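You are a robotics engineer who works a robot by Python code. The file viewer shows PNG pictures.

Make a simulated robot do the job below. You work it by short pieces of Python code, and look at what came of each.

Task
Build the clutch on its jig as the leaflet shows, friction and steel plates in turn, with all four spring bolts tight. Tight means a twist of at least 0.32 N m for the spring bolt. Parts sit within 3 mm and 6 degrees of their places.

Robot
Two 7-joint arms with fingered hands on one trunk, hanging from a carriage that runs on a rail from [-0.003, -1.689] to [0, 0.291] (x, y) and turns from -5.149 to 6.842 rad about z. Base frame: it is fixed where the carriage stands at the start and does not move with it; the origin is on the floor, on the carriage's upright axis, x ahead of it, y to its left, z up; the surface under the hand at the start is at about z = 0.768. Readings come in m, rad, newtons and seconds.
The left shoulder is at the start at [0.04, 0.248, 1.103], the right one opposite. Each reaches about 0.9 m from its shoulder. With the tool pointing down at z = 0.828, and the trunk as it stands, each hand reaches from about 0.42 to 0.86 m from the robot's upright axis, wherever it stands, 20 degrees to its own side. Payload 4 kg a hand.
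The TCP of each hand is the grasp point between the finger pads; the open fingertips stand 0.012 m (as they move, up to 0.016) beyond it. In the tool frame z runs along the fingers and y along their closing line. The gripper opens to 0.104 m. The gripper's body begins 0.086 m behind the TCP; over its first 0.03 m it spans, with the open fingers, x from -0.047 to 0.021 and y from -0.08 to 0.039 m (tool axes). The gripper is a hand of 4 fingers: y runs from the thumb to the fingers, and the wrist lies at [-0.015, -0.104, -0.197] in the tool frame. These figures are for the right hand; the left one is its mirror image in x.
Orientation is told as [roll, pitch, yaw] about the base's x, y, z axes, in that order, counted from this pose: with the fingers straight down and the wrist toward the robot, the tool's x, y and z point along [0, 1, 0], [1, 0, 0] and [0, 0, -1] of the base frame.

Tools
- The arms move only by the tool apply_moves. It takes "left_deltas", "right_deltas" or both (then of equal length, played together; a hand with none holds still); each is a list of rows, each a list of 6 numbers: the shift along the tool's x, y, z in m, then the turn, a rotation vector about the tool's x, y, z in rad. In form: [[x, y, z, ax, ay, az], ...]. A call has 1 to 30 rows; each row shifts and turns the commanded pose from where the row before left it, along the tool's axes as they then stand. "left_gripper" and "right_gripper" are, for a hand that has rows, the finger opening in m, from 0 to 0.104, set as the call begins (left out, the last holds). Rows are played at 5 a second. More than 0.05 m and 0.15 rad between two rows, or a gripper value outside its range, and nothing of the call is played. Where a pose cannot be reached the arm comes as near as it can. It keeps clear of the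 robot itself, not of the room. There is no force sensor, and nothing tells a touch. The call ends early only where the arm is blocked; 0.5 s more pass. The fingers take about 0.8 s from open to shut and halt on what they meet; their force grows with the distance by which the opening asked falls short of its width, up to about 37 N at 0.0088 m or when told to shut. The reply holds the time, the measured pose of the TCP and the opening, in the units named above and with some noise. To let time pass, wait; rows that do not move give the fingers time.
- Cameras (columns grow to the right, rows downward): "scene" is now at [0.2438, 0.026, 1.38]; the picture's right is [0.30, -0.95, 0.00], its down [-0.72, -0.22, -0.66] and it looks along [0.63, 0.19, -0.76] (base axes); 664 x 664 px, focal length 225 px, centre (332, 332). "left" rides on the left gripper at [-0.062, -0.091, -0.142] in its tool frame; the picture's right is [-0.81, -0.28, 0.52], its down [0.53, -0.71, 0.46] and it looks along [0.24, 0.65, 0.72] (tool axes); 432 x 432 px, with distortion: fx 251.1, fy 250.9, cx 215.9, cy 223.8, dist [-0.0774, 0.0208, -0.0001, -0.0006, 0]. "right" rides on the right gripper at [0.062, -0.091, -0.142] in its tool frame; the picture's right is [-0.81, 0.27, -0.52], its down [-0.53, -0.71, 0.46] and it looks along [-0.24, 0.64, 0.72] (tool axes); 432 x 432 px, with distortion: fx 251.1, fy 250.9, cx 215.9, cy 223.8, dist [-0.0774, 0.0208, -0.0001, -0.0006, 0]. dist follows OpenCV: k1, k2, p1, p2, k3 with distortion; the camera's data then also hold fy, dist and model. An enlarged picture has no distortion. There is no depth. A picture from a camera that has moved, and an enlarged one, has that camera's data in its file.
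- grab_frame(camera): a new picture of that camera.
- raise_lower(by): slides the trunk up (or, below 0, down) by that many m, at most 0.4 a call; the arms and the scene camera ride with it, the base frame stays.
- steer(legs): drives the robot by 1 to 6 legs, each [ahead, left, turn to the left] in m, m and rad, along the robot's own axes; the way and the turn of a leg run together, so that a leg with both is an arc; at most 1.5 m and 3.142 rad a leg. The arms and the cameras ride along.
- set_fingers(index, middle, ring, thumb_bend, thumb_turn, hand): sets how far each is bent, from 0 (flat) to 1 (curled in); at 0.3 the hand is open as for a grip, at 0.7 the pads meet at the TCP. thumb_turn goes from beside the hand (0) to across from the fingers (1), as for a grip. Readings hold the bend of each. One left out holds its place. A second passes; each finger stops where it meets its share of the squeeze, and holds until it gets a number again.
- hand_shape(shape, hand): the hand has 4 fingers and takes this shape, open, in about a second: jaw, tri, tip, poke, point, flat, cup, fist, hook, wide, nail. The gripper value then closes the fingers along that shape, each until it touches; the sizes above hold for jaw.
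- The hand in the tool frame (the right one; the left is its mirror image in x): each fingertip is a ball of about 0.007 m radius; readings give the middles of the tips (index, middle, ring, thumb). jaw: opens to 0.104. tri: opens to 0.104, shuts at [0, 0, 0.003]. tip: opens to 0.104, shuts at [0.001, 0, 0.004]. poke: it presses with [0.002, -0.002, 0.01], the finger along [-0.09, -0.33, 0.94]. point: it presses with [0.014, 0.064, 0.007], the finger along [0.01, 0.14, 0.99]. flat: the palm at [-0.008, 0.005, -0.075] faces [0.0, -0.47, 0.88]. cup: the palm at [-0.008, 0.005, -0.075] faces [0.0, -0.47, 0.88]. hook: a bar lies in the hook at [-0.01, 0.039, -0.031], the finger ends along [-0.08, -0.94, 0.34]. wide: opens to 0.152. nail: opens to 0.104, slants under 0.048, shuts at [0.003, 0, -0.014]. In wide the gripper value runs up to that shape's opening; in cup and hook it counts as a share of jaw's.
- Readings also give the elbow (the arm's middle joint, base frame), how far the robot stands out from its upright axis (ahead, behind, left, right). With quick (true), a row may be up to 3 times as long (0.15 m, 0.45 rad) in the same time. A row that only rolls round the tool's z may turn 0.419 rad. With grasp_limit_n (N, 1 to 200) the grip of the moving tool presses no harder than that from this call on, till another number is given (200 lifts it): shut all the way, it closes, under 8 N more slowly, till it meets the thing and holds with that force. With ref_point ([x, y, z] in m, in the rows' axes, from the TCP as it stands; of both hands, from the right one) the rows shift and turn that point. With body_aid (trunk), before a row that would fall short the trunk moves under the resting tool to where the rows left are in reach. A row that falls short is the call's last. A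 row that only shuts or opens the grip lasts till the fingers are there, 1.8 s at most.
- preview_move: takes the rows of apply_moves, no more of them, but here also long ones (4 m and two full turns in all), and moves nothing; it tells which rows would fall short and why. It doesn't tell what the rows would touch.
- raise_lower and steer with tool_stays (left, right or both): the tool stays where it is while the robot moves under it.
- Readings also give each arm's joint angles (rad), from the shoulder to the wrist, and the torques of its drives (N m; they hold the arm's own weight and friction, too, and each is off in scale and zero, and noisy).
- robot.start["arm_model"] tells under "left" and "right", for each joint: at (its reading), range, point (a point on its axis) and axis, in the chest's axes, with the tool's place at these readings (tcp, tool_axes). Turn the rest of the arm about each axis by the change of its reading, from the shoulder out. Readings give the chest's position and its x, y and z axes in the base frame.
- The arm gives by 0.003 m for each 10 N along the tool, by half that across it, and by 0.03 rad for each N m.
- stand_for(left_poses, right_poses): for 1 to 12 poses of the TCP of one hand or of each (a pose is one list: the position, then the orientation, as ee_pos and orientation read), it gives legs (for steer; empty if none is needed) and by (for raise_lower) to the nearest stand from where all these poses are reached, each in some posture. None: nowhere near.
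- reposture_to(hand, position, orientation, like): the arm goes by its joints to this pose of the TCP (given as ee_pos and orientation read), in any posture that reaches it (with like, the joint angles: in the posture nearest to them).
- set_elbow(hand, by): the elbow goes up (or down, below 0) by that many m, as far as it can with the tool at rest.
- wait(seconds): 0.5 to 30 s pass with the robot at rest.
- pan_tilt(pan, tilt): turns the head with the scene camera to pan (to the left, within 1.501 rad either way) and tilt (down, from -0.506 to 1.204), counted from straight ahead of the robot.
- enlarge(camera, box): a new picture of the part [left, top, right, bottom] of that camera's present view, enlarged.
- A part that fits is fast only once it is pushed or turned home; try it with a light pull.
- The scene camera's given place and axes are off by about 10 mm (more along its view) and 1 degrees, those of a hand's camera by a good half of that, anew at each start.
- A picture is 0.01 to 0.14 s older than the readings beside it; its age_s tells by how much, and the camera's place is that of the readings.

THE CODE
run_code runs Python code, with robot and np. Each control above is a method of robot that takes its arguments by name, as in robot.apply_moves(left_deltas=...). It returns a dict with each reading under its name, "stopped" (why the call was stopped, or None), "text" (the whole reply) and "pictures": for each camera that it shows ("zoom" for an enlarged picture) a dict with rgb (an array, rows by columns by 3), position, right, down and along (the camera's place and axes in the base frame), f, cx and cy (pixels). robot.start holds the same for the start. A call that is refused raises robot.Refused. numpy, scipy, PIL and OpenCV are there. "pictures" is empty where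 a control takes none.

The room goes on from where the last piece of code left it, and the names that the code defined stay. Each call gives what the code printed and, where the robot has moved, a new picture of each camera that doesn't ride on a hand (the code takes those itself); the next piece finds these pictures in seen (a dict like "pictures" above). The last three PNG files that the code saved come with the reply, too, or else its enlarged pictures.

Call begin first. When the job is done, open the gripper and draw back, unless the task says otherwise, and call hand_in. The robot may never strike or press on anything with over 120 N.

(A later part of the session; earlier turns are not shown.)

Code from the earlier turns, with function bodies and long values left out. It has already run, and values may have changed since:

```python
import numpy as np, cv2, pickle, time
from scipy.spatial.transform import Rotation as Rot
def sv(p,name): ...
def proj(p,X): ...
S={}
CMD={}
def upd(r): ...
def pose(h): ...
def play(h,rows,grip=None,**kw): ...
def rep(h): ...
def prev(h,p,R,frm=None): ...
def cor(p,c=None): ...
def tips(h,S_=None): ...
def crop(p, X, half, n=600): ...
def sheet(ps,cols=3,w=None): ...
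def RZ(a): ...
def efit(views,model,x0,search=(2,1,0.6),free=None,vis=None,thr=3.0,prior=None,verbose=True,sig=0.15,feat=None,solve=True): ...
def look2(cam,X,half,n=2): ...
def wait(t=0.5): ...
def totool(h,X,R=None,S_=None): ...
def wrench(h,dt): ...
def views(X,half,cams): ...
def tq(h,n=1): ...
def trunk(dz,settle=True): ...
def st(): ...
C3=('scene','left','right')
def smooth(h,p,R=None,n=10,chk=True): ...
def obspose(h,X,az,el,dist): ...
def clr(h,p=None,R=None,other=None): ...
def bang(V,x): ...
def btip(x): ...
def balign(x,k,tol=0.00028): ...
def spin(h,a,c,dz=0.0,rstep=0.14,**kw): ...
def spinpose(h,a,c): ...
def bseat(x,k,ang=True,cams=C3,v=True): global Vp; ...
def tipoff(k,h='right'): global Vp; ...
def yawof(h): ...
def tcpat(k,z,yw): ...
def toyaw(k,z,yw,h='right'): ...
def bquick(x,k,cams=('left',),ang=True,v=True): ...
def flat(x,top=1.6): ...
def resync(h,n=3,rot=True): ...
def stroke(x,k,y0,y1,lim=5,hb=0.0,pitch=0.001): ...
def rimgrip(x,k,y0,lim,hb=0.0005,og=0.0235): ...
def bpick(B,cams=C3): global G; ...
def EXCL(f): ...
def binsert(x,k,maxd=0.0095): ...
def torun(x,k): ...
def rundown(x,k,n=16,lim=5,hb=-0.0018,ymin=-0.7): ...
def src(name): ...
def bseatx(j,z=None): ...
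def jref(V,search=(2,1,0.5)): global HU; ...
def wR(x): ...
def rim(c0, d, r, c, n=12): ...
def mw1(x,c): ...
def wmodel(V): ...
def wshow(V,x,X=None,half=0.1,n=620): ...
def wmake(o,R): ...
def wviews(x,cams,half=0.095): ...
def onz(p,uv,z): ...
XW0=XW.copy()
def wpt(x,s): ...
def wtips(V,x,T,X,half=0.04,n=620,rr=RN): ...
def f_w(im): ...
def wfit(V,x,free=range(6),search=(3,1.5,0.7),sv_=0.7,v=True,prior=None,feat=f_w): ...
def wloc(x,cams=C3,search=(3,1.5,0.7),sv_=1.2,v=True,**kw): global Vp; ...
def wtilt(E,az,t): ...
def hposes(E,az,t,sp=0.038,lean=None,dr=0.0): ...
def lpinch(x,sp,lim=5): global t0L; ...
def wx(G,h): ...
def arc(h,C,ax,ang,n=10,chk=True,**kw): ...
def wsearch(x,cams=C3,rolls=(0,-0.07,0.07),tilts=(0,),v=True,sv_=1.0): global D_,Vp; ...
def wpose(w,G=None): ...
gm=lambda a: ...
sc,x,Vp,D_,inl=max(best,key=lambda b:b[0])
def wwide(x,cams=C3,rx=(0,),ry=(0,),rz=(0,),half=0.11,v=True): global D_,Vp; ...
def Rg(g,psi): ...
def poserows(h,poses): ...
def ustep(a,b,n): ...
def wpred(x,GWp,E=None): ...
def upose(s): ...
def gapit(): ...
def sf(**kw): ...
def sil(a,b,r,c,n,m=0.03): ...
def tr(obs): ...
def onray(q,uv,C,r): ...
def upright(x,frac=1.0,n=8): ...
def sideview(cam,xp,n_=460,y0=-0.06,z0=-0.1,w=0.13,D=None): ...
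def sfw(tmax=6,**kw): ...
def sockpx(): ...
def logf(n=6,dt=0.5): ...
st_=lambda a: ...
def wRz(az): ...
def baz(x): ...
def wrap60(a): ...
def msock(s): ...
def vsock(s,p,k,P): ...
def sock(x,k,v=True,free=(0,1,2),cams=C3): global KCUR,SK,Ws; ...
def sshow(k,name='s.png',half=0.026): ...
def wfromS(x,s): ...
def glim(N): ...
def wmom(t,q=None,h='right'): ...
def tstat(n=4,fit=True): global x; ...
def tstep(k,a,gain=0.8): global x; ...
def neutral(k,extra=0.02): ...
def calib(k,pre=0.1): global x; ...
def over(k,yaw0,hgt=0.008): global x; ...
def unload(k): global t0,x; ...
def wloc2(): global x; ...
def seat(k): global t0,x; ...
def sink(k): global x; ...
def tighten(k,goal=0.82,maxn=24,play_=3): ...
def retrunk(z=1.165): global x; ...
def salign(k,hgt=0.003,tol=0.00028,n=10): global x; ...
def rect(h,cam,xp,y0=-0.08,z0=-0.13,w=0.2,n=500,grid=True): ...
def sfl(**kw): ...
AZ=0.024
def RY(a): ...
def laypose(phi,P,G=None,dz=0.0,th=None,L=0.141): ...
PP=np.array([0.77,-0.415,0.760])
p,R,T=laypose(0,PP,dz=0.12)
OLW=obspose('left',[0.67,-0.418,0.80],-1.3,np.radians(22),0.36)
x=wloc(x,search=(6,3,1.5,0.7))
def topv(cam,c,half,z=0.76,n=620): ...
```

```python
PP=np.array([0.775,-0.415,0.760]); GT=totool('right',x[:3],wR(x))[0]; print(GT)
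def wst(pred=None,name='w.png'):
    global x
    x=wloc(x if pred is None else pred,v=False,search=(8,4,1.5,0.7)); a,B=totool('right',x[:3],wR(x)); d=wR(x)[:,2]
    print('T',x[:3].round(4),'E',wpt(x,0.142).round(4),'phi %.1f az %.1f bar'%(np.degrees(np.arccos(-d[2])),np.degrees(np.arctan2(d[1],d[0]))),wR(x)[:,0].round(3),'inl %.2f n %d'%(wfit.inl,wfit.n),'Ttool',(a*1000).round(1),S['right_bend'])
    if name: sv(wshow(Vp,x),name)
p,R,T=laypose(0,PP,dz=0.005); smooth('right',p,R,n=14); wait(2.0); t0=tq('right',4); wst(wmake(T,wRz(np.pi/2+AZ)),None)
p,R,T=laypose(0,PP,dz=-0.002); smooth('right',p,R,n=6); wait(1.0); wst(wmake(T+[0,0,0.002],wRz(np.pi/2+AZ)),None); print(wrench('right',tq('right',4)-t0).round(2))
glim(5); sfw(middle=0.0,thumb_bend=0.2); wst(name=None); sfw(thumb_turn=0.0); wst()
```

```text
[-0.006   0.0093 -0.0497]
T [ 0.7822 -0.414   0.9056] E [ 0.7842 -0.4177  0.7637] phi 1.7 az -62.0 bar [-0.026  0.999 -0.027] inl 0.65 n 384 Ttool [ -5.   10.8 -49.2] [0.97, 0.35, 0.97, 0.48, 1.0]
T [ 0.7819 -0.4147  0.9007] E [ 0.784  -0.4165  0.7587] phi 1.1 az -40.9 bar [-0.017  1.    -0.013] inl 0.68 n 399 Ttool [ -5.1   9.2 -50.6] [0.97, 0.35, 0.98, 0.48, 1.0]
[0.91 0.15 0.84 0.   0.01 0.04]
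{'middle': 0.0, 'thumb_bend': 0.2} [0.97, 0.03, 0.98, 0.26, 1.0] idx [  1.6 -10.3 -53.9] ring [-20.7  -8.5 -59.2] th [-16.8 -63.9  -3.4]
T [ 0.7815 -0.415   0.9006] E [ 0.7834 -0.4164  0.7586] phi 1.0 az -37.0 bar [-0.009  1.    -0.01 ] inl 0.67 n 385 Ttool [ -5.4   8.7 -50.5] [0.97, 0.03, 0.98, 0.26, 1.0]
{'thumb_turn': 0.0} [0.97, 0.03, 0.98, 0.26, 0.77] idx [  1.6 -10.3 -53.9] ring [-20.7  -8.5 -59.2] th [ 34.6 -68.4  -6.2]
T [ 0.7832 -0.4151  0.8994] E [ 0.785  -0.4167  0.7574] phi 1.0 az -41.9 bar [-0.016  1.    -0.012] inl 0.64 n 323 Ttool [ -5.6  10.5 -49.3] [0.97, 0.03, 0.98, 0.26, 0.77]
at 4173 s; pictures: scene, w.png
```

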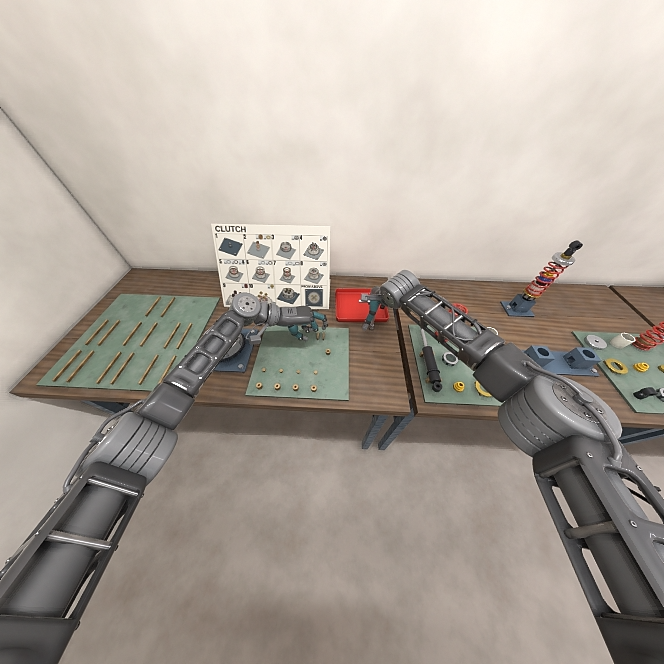

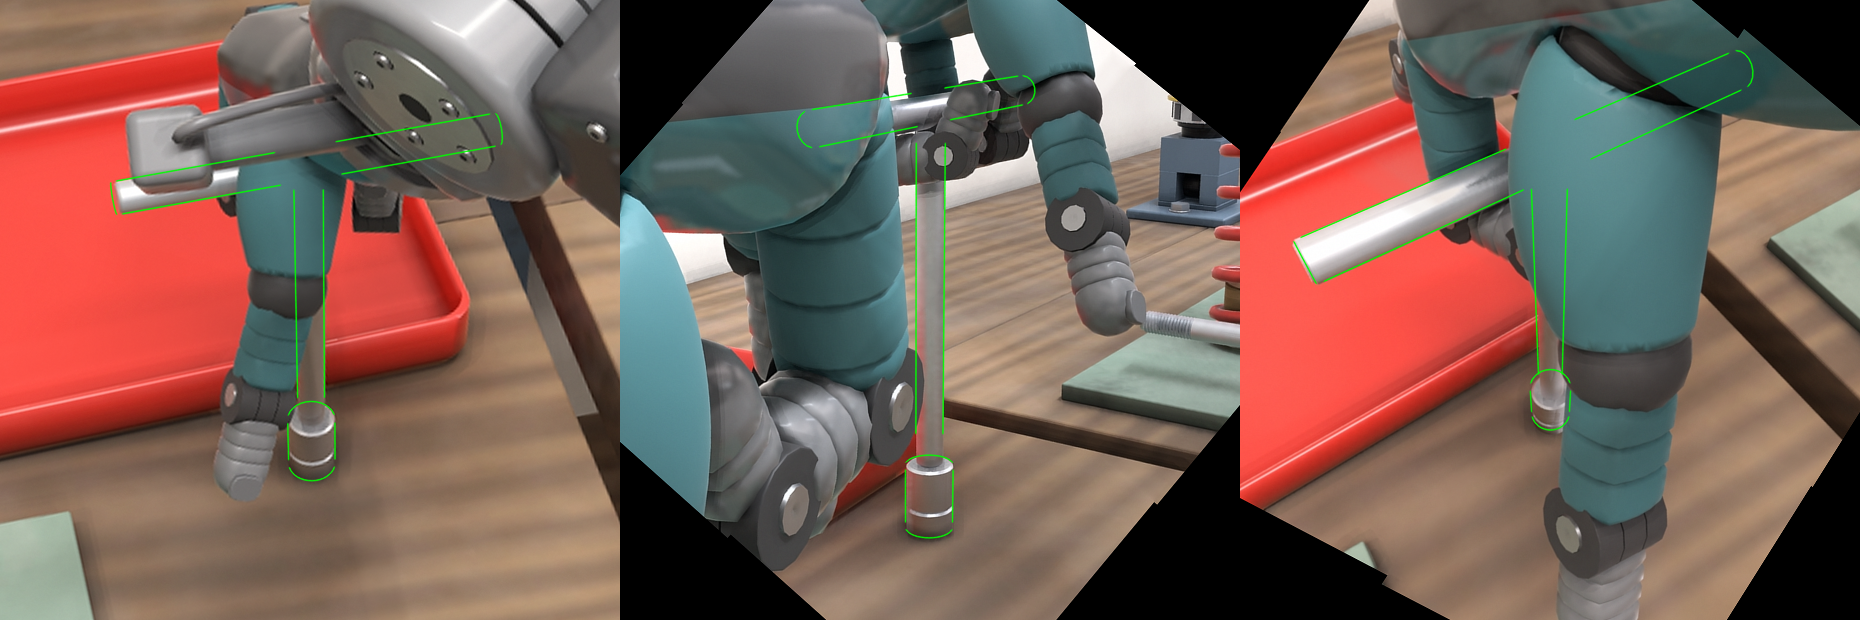

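```python
for i in range(12):
    wait(2.0)
    if S['right_bend'][4]<0.05: break
print(S['right_bend'],(np.array(S['right_fingertips'])*1000).round(0).tolist())
def wlay(phi,P=None):
    P=PP if P is None else P; _,_,T=laypose(phi,P); return wmake(T,RZ(AZ)@RY(-phi)@wRz(np.pi/2))
def layto(a,b,n=10,G=None,dz=0.0):
    s=(1-np.cos(np.pi*np.arange(1,n+1)/n))/2; ps=[laypose(a+(b-a)*u,PP,G=G,dz=dz)[:2] for u in s]
    rows=poserows('right',ps); t=robot.preview_move(right_deltas=rows)['text']
    if not t.startswith('every'): raise RuntimeError(t)
    play('right',rows); wait()
if S['right_bend'][4]<0.1:
    layto(0,0.3,n=12); wst(wlay(0.3),'w0.png'); layto(0.3,0.6,n=12); wst(wlay(0.6))
```

```text
[0.97, 0.03, 0.98, 0.26, 0.04] [[2.0, -10.0, -54.0], [-10.0, 101.0, -16.0], [-21.0, -8.0, -59.0], [108.0, -34.0, -89.0]]
T [ 0.7428 -0.4175  0.8917] E [ 0.7881 -0.4226  0.7572] phi 18.7 az -6.4 bar [ 0.004  0.999 -0.036] inl 0.56 n 241 Ttool [ -8.4  12.1 -44.5] [0.97, 0.03, 0.98, 0.27, 0.02]
T [ 0.6963 -0.4153  0.8862] E [ 0.776  -0.42    0.7688] phi 34.2 az -3.3 bar [ 0.004  0.999 -0.037] inl 0.66 n 225 Ttool [ -4.    4.9 -55.2] [0.97, 0.03, 0.98, 0.27, 0.02]
at 4200 s; pictures: scene, w0.png, w.png
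```

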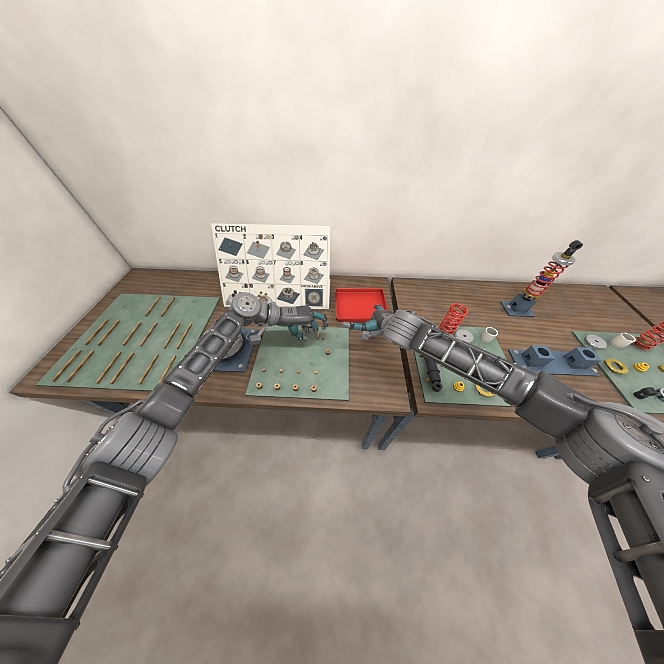

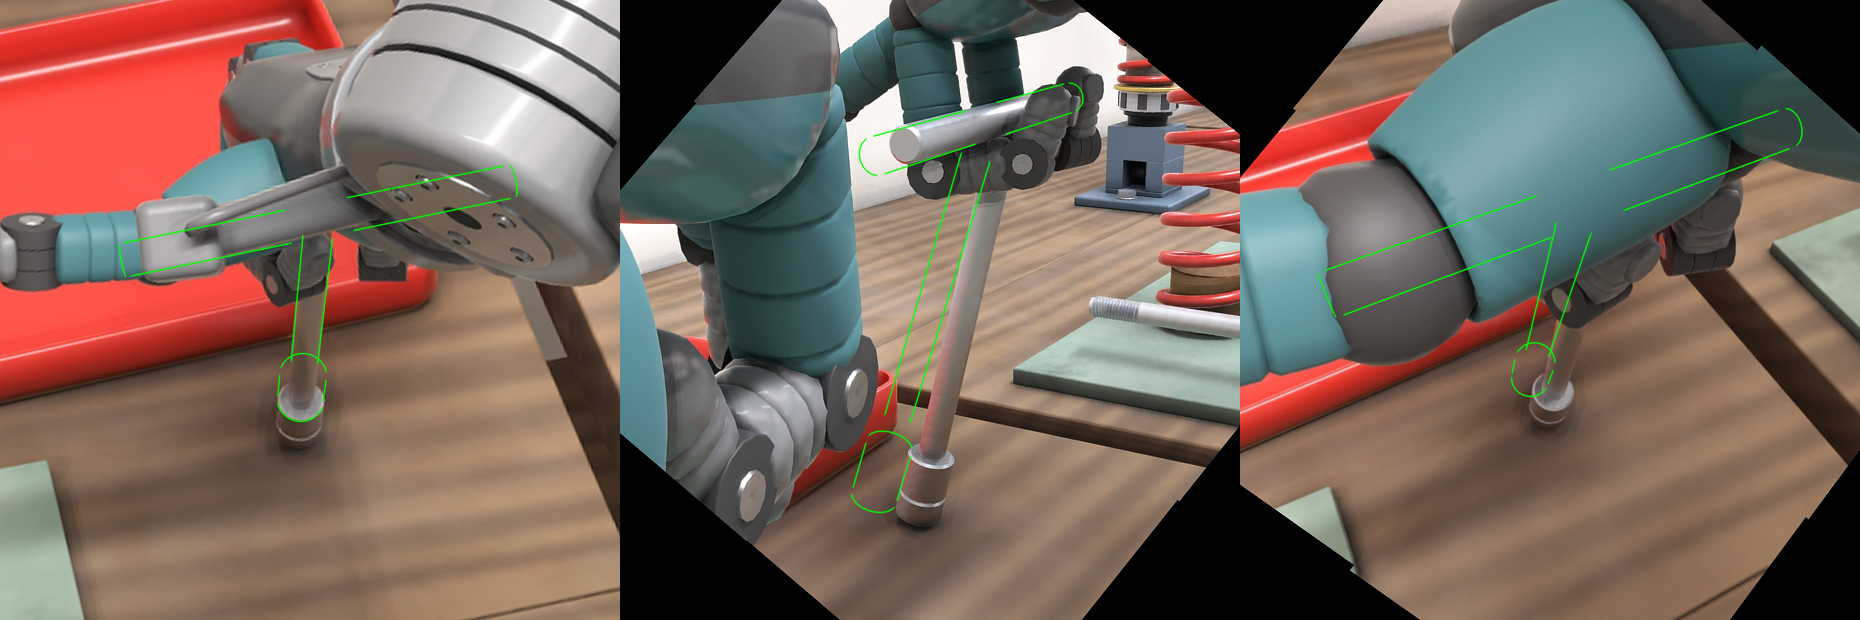

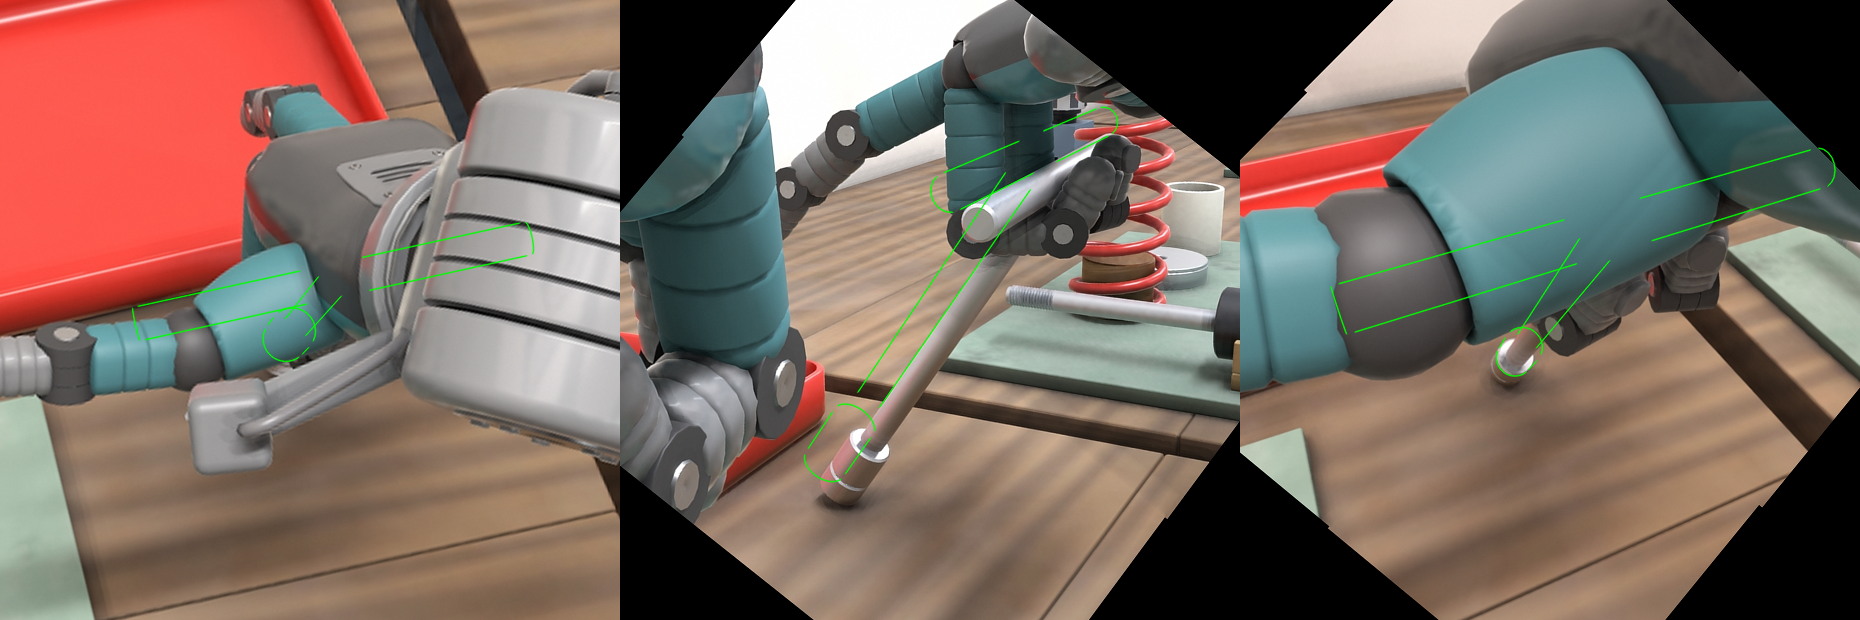

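```python
def wleft(Gs=((-0.005,0.008,-0.049),),cams=('left',),name='w.png',hT=None):
    """fit with the socket on the table, starting from guesses of T in the tool frame"""
    global x,Vp
    p0,R=pose('right'); best=None; V=None
    for G in Gs:
        T=p0+R@np.array(G)
        if hT is not None: T[2]=hT
        phi=max(0.02,np.arccos(np.clip((T[2]-0.760)/np.hypot(0.141,0.008),-1,1))+np.arctan2(0.008,0.141))
        for daz in (0,-0.06,0.06):
            y=wmake(T,RZ(AZ+daz)@RY(-phi)@wRz(np.pi/2))
            if V is None: V=wviews(y,cams,0.11)
            Ty=T[1]
            pr=lambda z:[(wpt(z,0.141)[2]-0.760-0.008*np.sqrt(max(0,1-wR(z)[2,2]**2)))/0.001,(z[1]-Ty)/0.004]
            y,_=wfit(V,y,search=(8,5,3,1.5,0.7),sv_=0.1,v=False,prior=pr)
            if best is None or efit.score>best[0]: best=(efit.score,y,wfit.inl)
    x=best[1]; Vp=V; a,B=totool('right',x[:3],wR(x)); d=wR(x)[:,2]
    print('score %.0f inl %.2f T'%(best[0],best[2]),x[:3].round(4),'E',wpt(x,0.142).round(4),'phi %.1f az %.1f bar'%(np.degrees(np.arccos(-d[2])),np.degrees(np.arctan2(d[1],d[0]))),wR(x)[:,0].round(3),'Ttool',(a*1000).round(1),S['right_bend'])
    if name: sv(wshow(Vp,x,n=800),name)
wleft(name='w0.png')
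layto(0.6,0.9,n=12); wleft(); st()
```

```text
score 1236 inl 0.77 T [ 0.6967 -0.4213  0.8798] E [ 0.7768 -0.4322  0.763 ] phi 34.7 az -7.8 bar [ 0.03   0.997 -0.073] Ttool [-10.3   4.4 -49.2] [0.97, 0.03, 0.98, 0.27, 0.02]
score 802 inl 0.62 T [ 0.6681 -0.4301  0.8472] E [ 0.7793 -0.4388  0.7593] phi 51.8 az -4.5 bar [ 0.026  0.997 -0.066] Ttool [-19.5   6.4 -45.3] [0.97, 0.03, 0.98, 0.27, 0.02]
chest [-0.0018, -0.2954, 1.1437] hd 0.038 elbows [0.3037, 0.0449, 0.9905] [0.3087, -0.7102, 1.0442] so [0.773, 0.094, 0.409, 0.497]
at 4203 s; pictures: scene, w0.png, w.png
```

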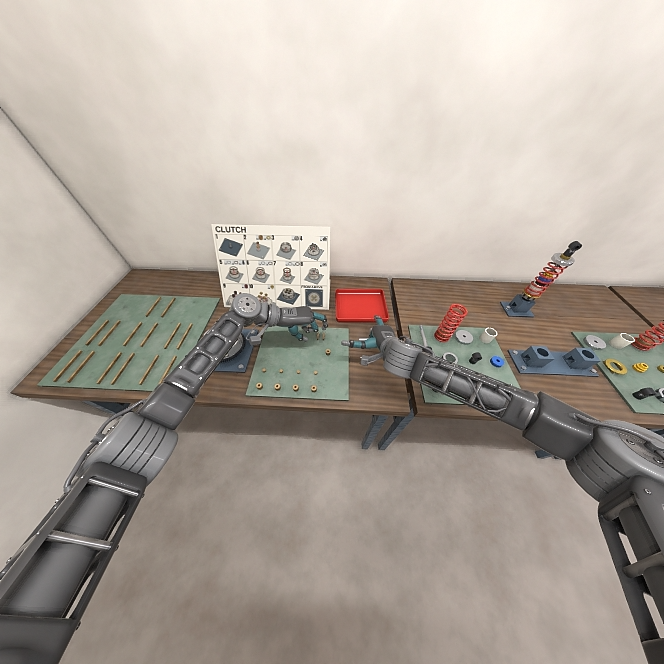

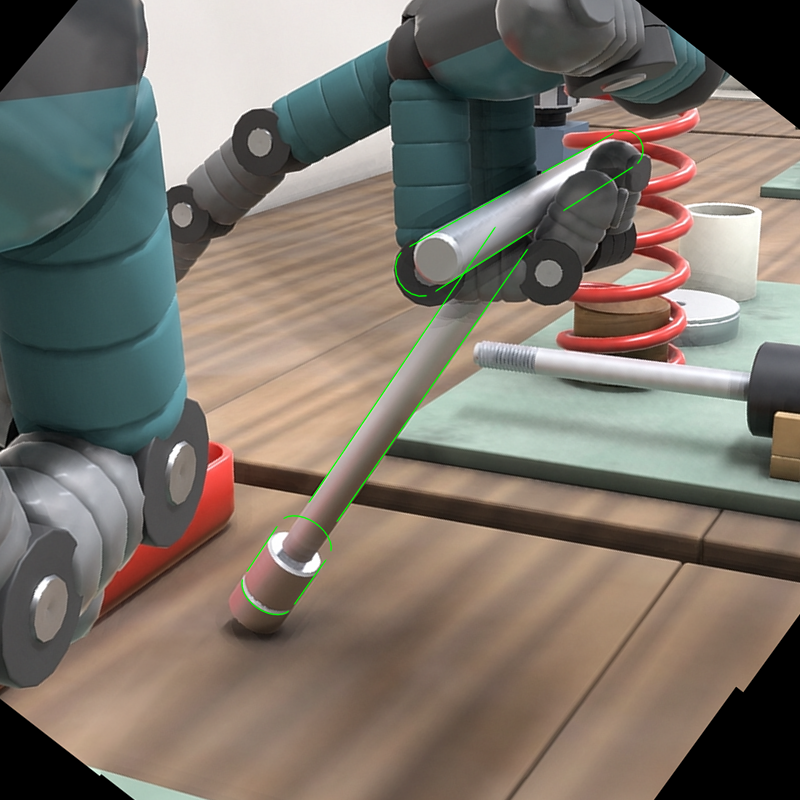

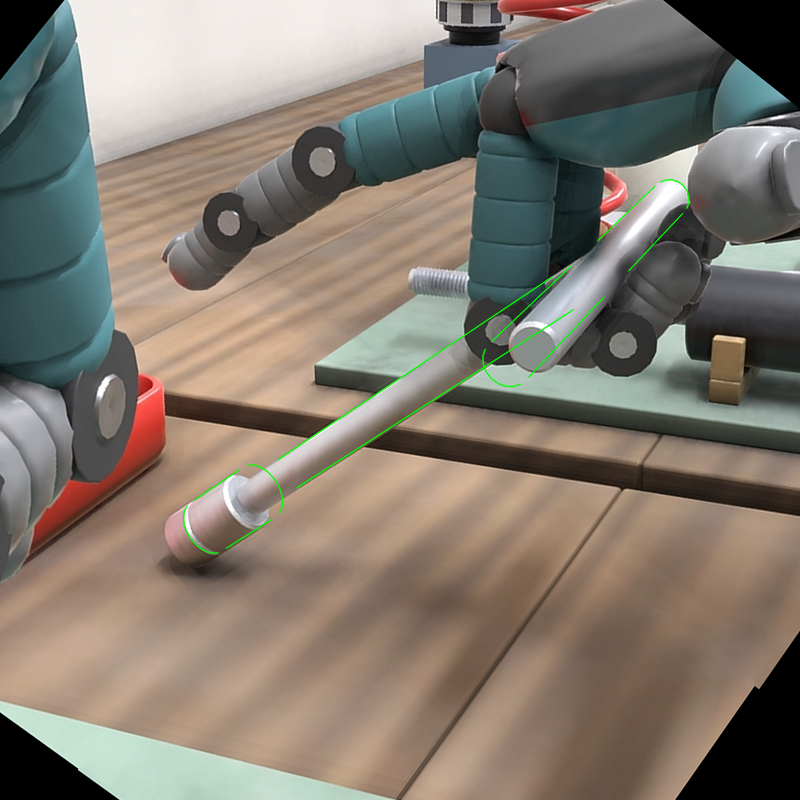

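```python
layto(0.9,1.2,n=12); layto(1.2,1.40,n=12); st(); rep('right')
def lowpts():
    p0,R=pose('right'); t=tips('right'); D=p0+np.array([[0.005,-0.002,-0.040],[-0.024,-0.001,-0.044]])@R.T
    print('DIP gap mm',((D[:,2]-0.0075-0.76)*1000).round(1),'tip gap mm',((t[:,2]-0.007-0.76)*1000).round(1),'tips xy',t[:,:2].round(3).tolist())
lowpts()
def side(name='v.png',X=(0.68,-0.418,0.79),half=0.11):
    V=views(X,half,('left','scene')); sv(sheet([crop(p,X,half,800) for p in V],2),name)
side()
```

```text
chest [-0.0011, -0.2965, 1.1398] hd 0.038 elbows [0.3042, 0.0452, 0.9907] [0.2789, -0.7158, 0.9941] so [0.74, 0.094, 0.41, 0.501]
right p [ 0.6481 -0.4099  0.7432] o [ 0.066 -0.435  0.025] err mm [-1.2 -1.1 -0.1] rad [ 0.002 -0.003 -0.002] gap 0.1006
DIP gap mm [11.4 13.7] tip gap mm [20.7 32.8 24.9 55. ] tips xy [[0.616, -0.413], [0.734, -0.419], [0.617, -0.435], [0.577, -0.311]]
at 4209 s; pictures: scene, v.png
```

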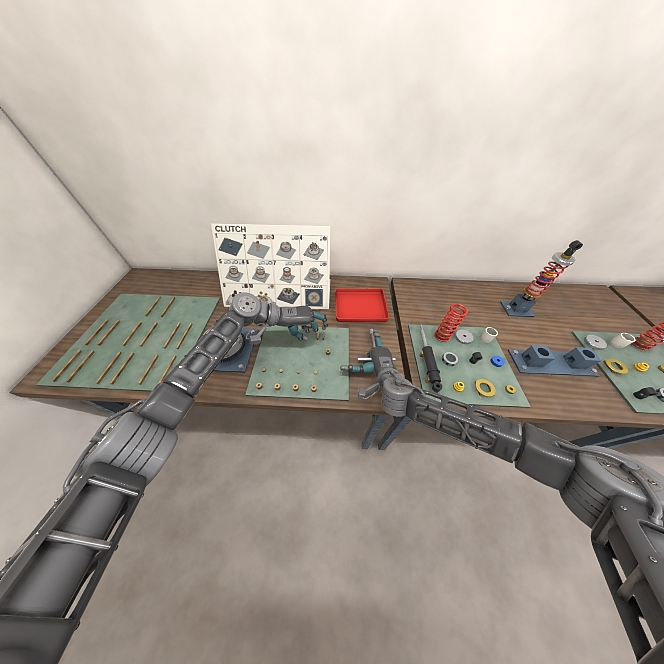

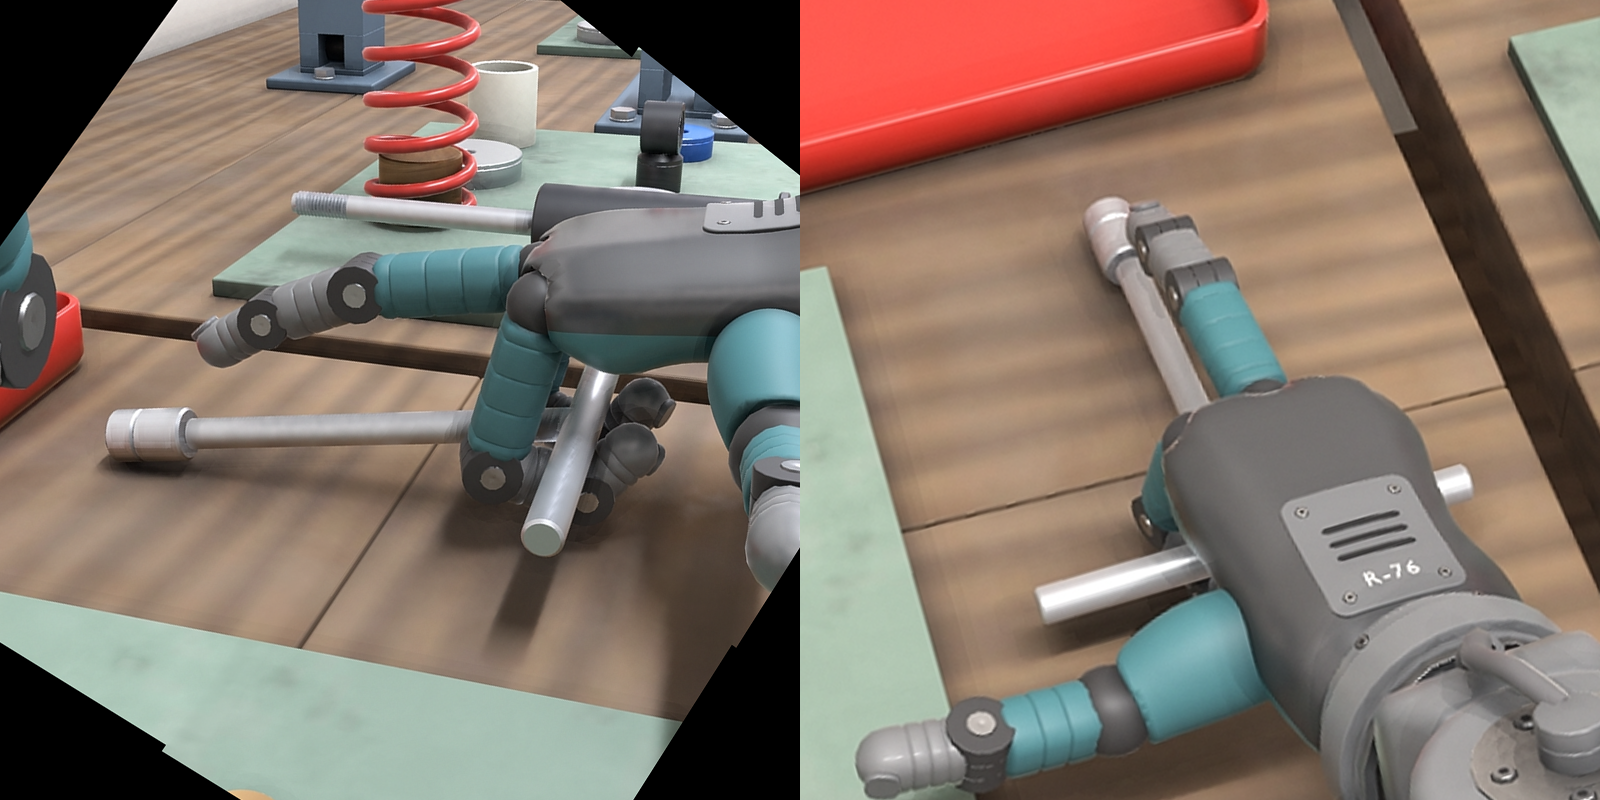

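```python
def wfl(name='w.png',guess=None,cams=('scene','left'),search=(8,5,3,1.5,0.7)):
    global x,Vp
    best=None; g=x if guess is None else guess; V=wviews(g,cams,0.11)
    for dx in (0,-0.006,0.006,-0.012):
        y=g.copy(); y[0]+=dx; y,_=wfit(V,y,search=search,sv_=0.1,v=False)
        if best is None or efit.score>best[0]: best=(efit.score,y,wfit.inl)
    x=best[1]; Vp=V; a,B=totool('right',x[:3],wR(x)); d=wR(x)[:,2]
    print('score %.0f inl %.2f T'%(best[0],best[2]),x[:3].round(4),'E',wpt(x,0.142).round(4),'phi %.1f az %.1f bar'%(np.degrees(np.arccos(-d[2])),np.degrees(np.arctan2(d[1],d[0]))),wR(x)[:,0].round(3),'Ttool',(a*1000).round(1))
    if name: sv(wshow(Vp,x,n=800),name)
wfl(None,wlay(1.40))
DIPT={1.0:(-2,-41),0.97:(-2,-40),0.95:(-1,-38.5),0.9:(0,-32),0.85:(2.3,-26),0.8:(6,-20),0.75:(12.3,-16),0.7:(17.5,-12.5)}
TIPT={1.0:(-5,-57),0.97:(-10,-53),0.95:(-12,-49),0.9:(-16,-40),0.85:(-16,-26),0.8:(-12,-14),0.75:(-4,-4),0.7:(7,4)}
def lowest(b,R):
    ks=sorted(DIPT); f=lambda D:np.array([0.005]+[np.interp(b,ks,[D[k][i] for k in ks])/1000 for i in (0,1)])
    return min((R@f(DIPT))[2]-0.0075,(R@f(TIPT))[2]-0.0075)
t0=tq('right',4); p0,R=CMD['right']; p=p0+[0.008,0,0]; p[2]=0.7625-lowest(0.97,R); print(p-p0)
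smooth('right',p,None,n=8); x[:3]+=p-p0; print(wrench('right',tq('right',4)-t0).round(1)); lowpts()
def uncurl(b):
    global x
    p0,R=CMD['right']; p=p0.copy(); p[2]=0.7625-lowest(b,R); smooth('right',p,None,n=4)
    upd(robot.set_fingers(hand='right',index=b,ring=b-0.005))
    for i in range(6):
        if abs(S['right_bend'][0]-b)<0.012 and abs(S['right_bend'][2]-b)<0.017: break
        wait(1.0)
    w=wrench('right',tq('right',3)-t0); t=tips('right'); print(b,S['right_bend'],'F',w[:3].round(1),'tip gaps',((t[[0,2],2]-0.767)*1000).round(1),'x',t[[0,2],0].round(4))
for b_ in (0.94,0.91,0.88): uncurl(b_)
wfl()
```

```text
score 1671 inl 0.76 T [ 0.6292 -0.4191  0.7898] E [ 0.7692 -0.416   0.7667] phi 80.6 az 1.3 bar [-0.027  0.999 -0.024] Ttool [ -5.4   2.3 -50.8]
[ 0.008  0.    -0.009]
[ 0.1 -0.4  0.7  0.  -0.   0. ]
DIP gap mm [3.8 6.1] tip gap mm [13.1 25.2 17.3 47.4] tips xy [[0.624, -0.413], [0.741, -0.419], [0.624, -0.436], [0.584, -0.311]]
0.94 [0.94, 0.03, 0.93, 0.27, 0.02] F [-1.3  0.   4.1] tip gaps [ 8.4 10.5] x [0.6254 0.6262]
0.91 [0.92, 0.03, 0.91, 0.27, 0.02] F [-0.   0.1  3.2] tip gaps [5.5 8.6] x [0.623 0.625]
0.88 [0.89, 0.03, 0.88, 0.27, 0.02] F [ 0.6  0.1 -0.4] tip gaps [1.8 4.6] x [0.6257 0.6276]
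score 1632 inl 0.70 T [ 0.6357 -0.419   0.7798] E [ 0.7769 -0.4112  0.7666] phi 84.7 az 3.2 bar [-0.058  0.998 -0.027] Ttool [ -6.3  -4.1 -41. ]
at 4231 s; pictures: scene, w.png
```

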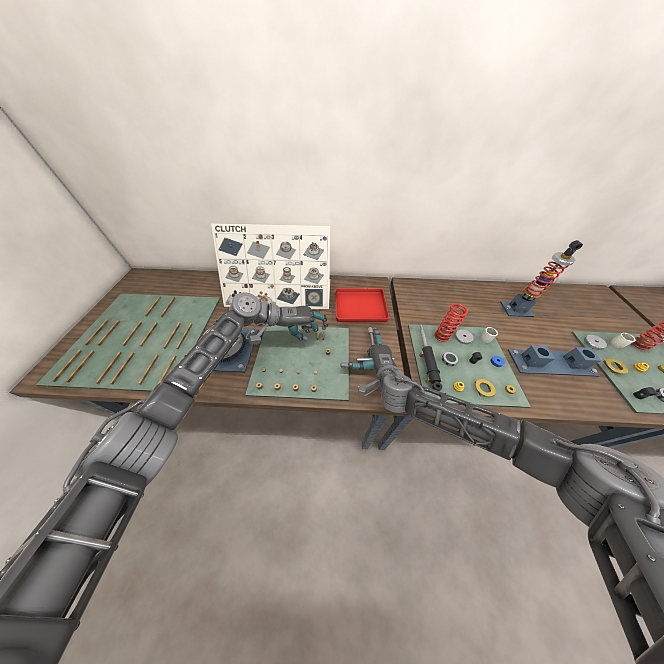

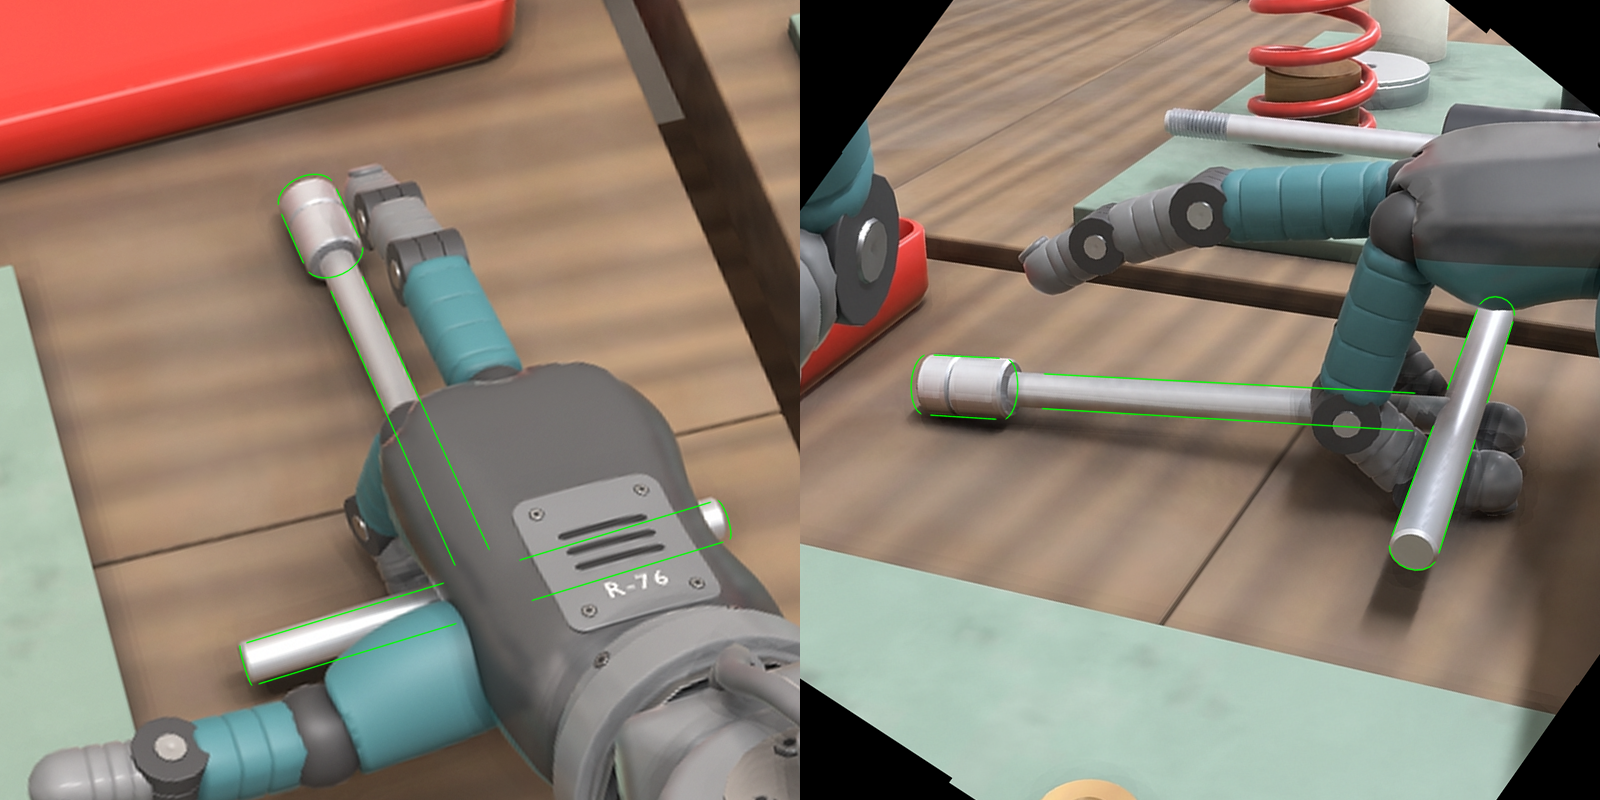

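```python
for b_ in (0.86,0.84,0.82):
    uncurl(b_)
wfl('w0.png')
if x[2]>0.770:
    for b_ in (0.80,0.78): uncurl(b_)
    g=x.copy(); wfl(); side()
```

```text
0.86 [0.86, 0.03, 0.85, 0.27, 0.02] F [ 0.6  0.  -0.3] tip gaps [1.7 5.4] x [0.6268 0.6313]
0.84 [0.84, 0.03, 0.83, 0.27, 0.02] F [ 0.1 -0.2 -0. ] tip gaps [3.4 8.9] x [0.6305 0.635 ]
0.82 [0.82, 0.03, 0.81, 0.27, 0.02] F [-0.2 -0.4  0.7] tip gaps [3.  5.1] x [0.6341 0.6366]
score 699 inl 0.52 T [ 0.6186 -0.4134  0.7859] E [ 0.7591 -0.4145  0.7651] phi 81.6 az -0.4 bar [ 0.006  1.    -0.015] Ttool [ -1.2 -22.3 -40.2]
0.8 [0.8, 0.03, 0.79, 0.27, 0.02] F [-0.2 -0.2  1.1] tip gaps [3.5 5.9] x [0.6386 0.642 ]
0.78 [0.78, 0.03, 0.77, 0.27, 0.02] F [-0.5 -0.4  0.9] tip gaps [3.1 4.7] x [0.6413 0.6449]
score 1001 inl 0.60 T [ 0.6173 -0.4181  0.7777] E [ 0.7588 -0.4139  0.7661] phi 85.3 az 1.7 bar [-0.045  0.982 -0.184] Ttool [ -6.2 -29.4 -28.9]
at 4251 s; pictures: scene, w0.png, w.png, v.png
```

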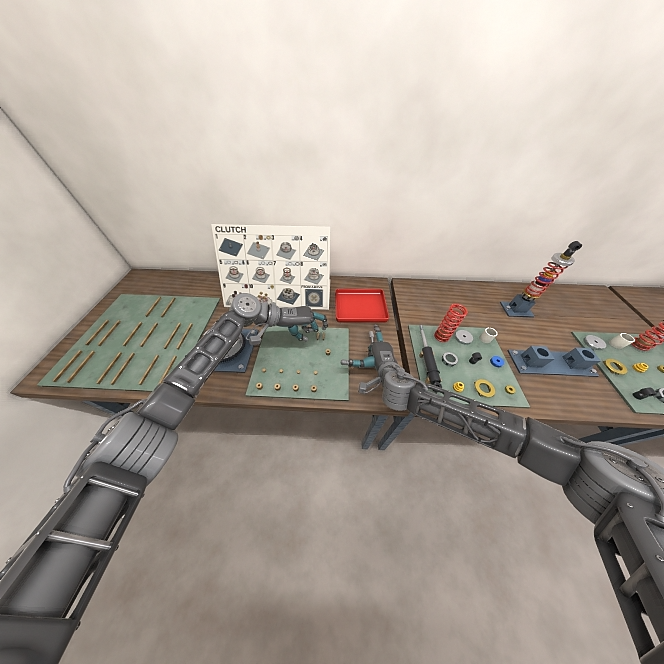

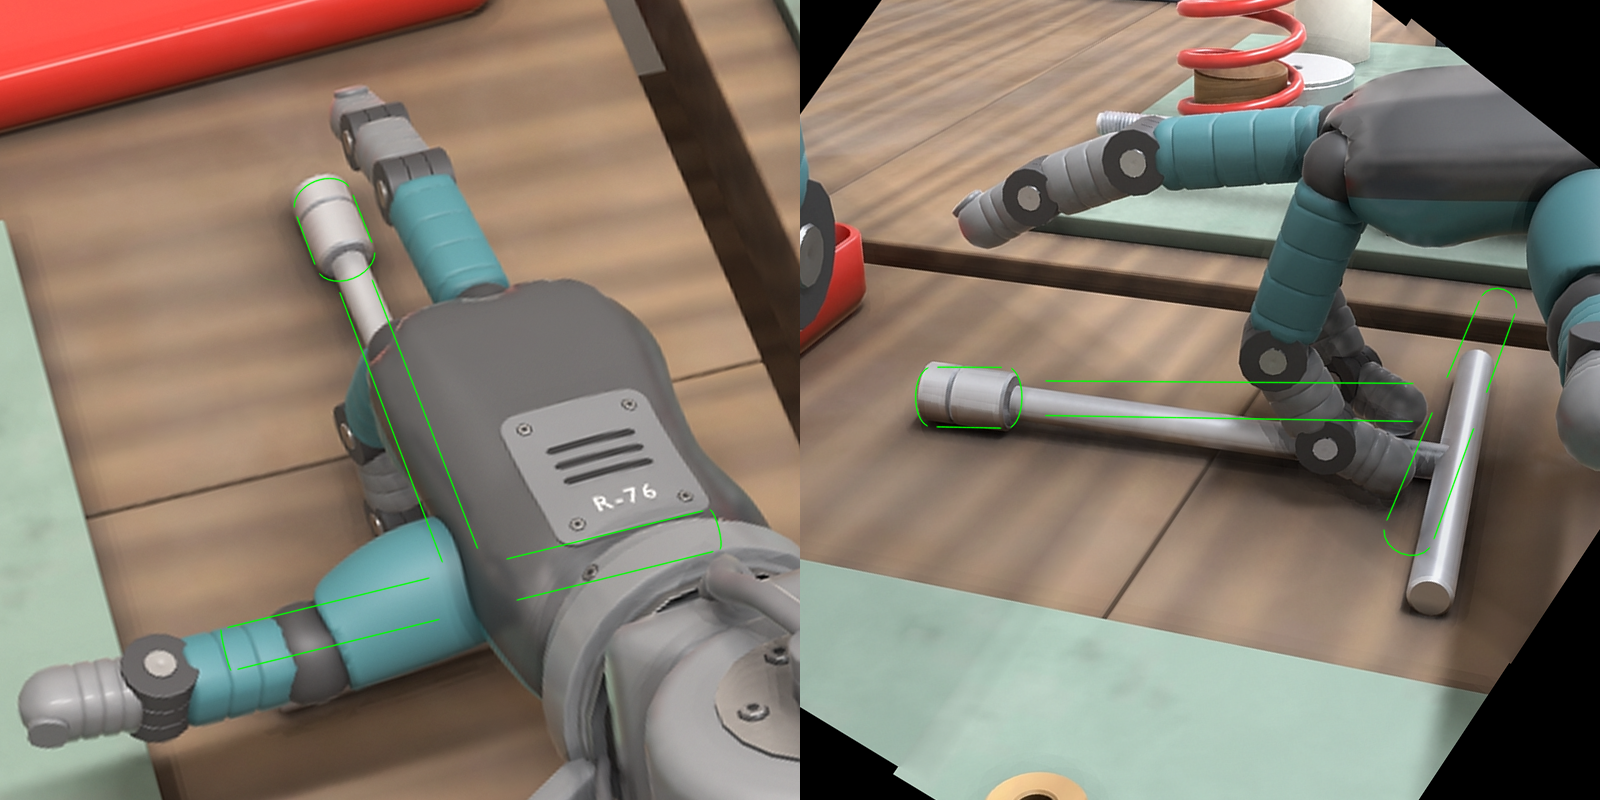

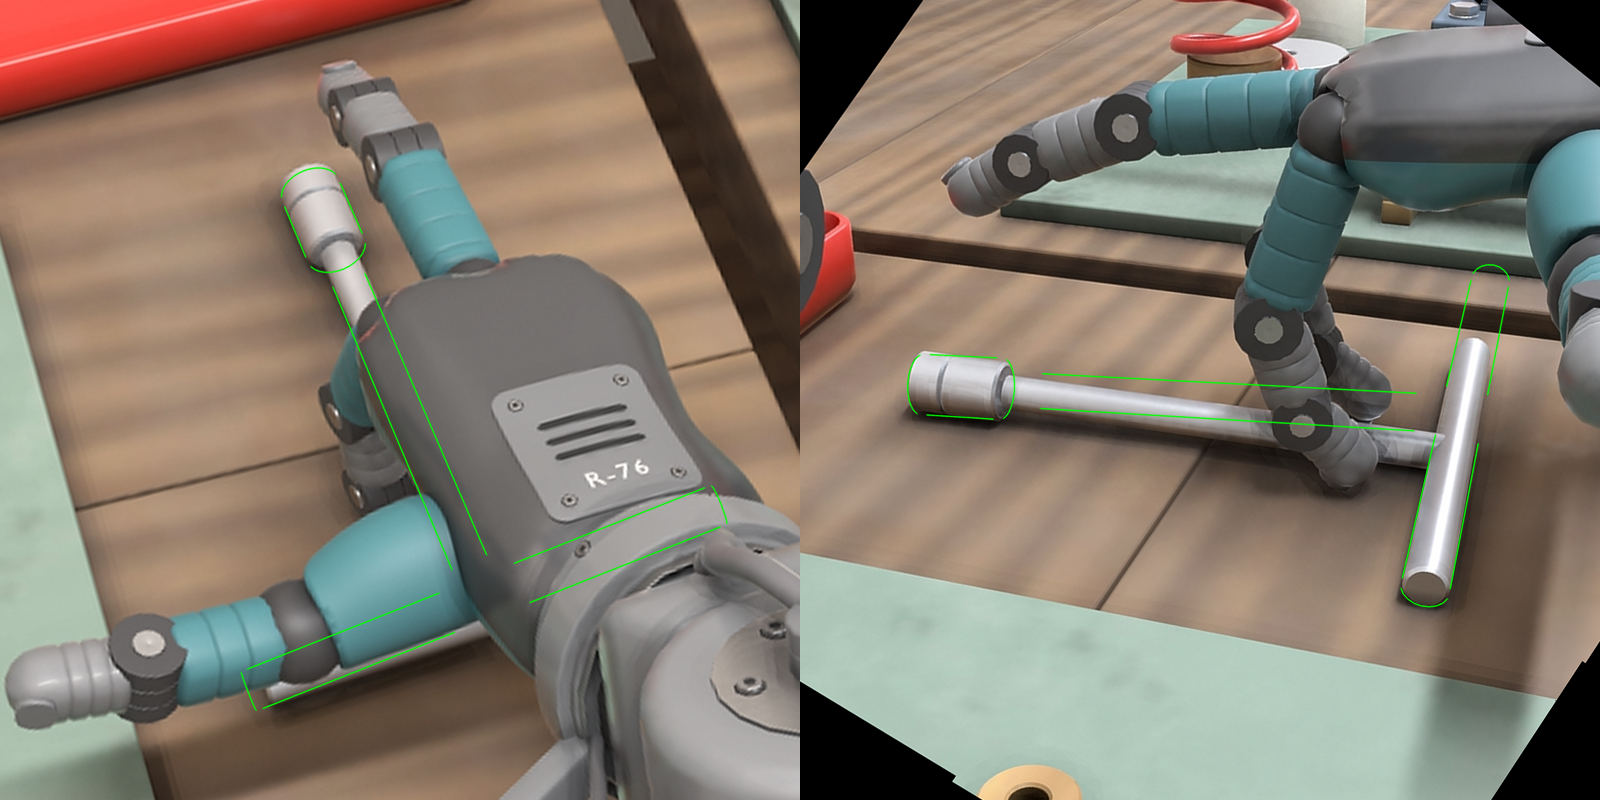

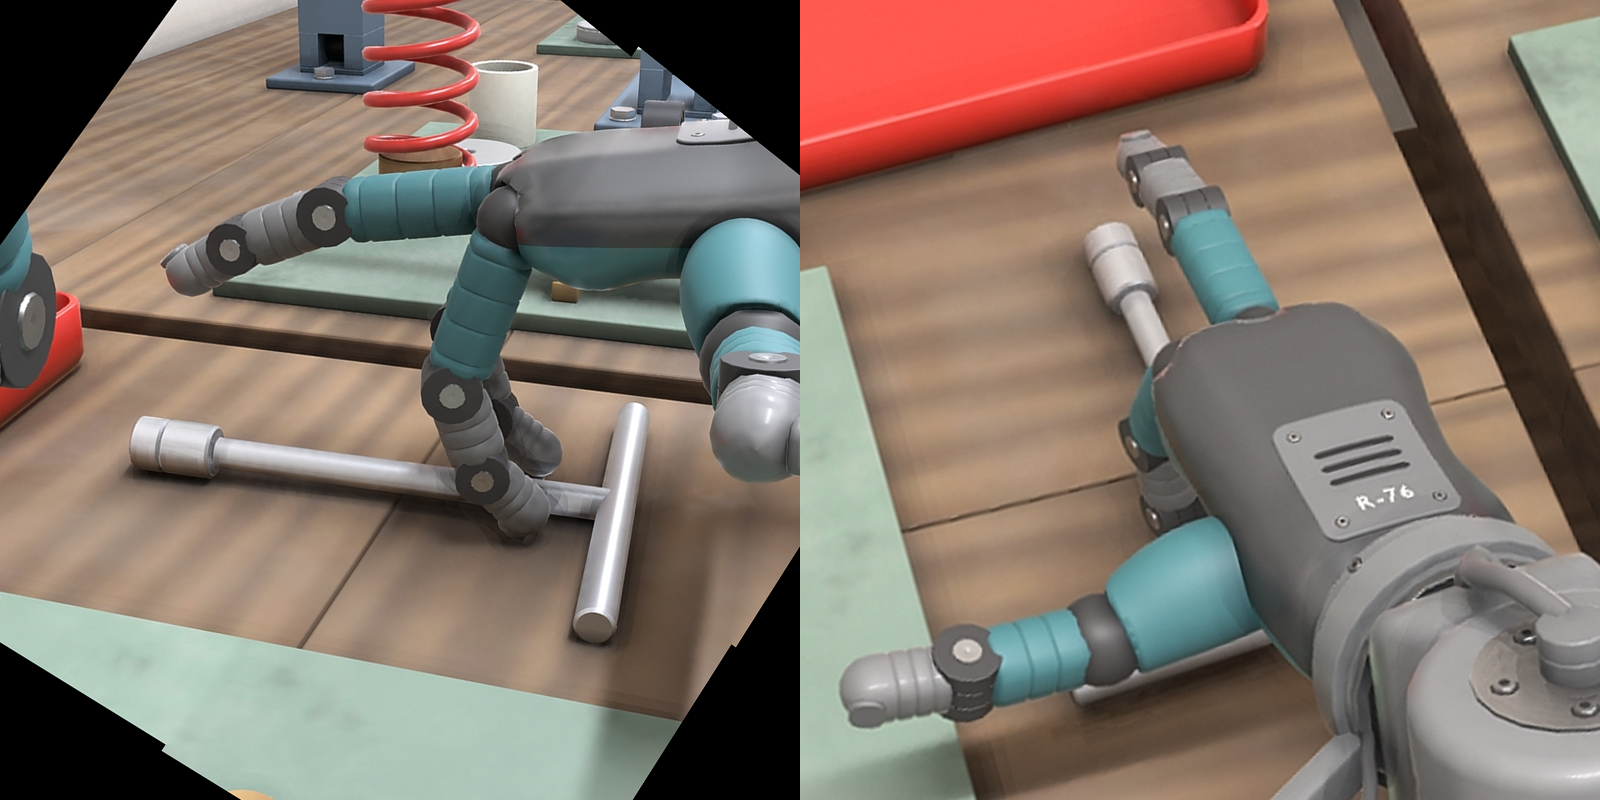

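```python
smooth('right',CMD['right'][0]+[0,0,0.035],None,n=8); wait()
g=XW0.copy(); g[:3]=[0.618,-0.42,0.7645]
wfl('w.png',g,C3); print('offset from start mm',((x[:3]-XW0[:3])*1000).round(1),'turn deg %.1f'%np.degrees(np.linalg.norm(Rot.from_matrix(wR(x)@wR(XW0).T).as_rotvec()))); lowpts()
```

```text
score 2808 inl 0.69 T [ 0.6191 -0.4226  0.7664] E [ 0.7607 -0.4132  0.7669] phi 90.2 az 3.8 bar [-0.066  0.998 -0.005] Ttool [-12.9 -46.7  12.5]
offset from start mm [-20.9  -4.7   4.9] turn deg 2.7
DIP gap mm [66.3 68.6] tip gap mm [ 36.9  87.6  38.5 109.9] tips xy [[0.641, -0.406], [0.741, -0.419], [0.645, -0.436], [0.584, -0.31]]
at 4253 s; pictures: scene
```

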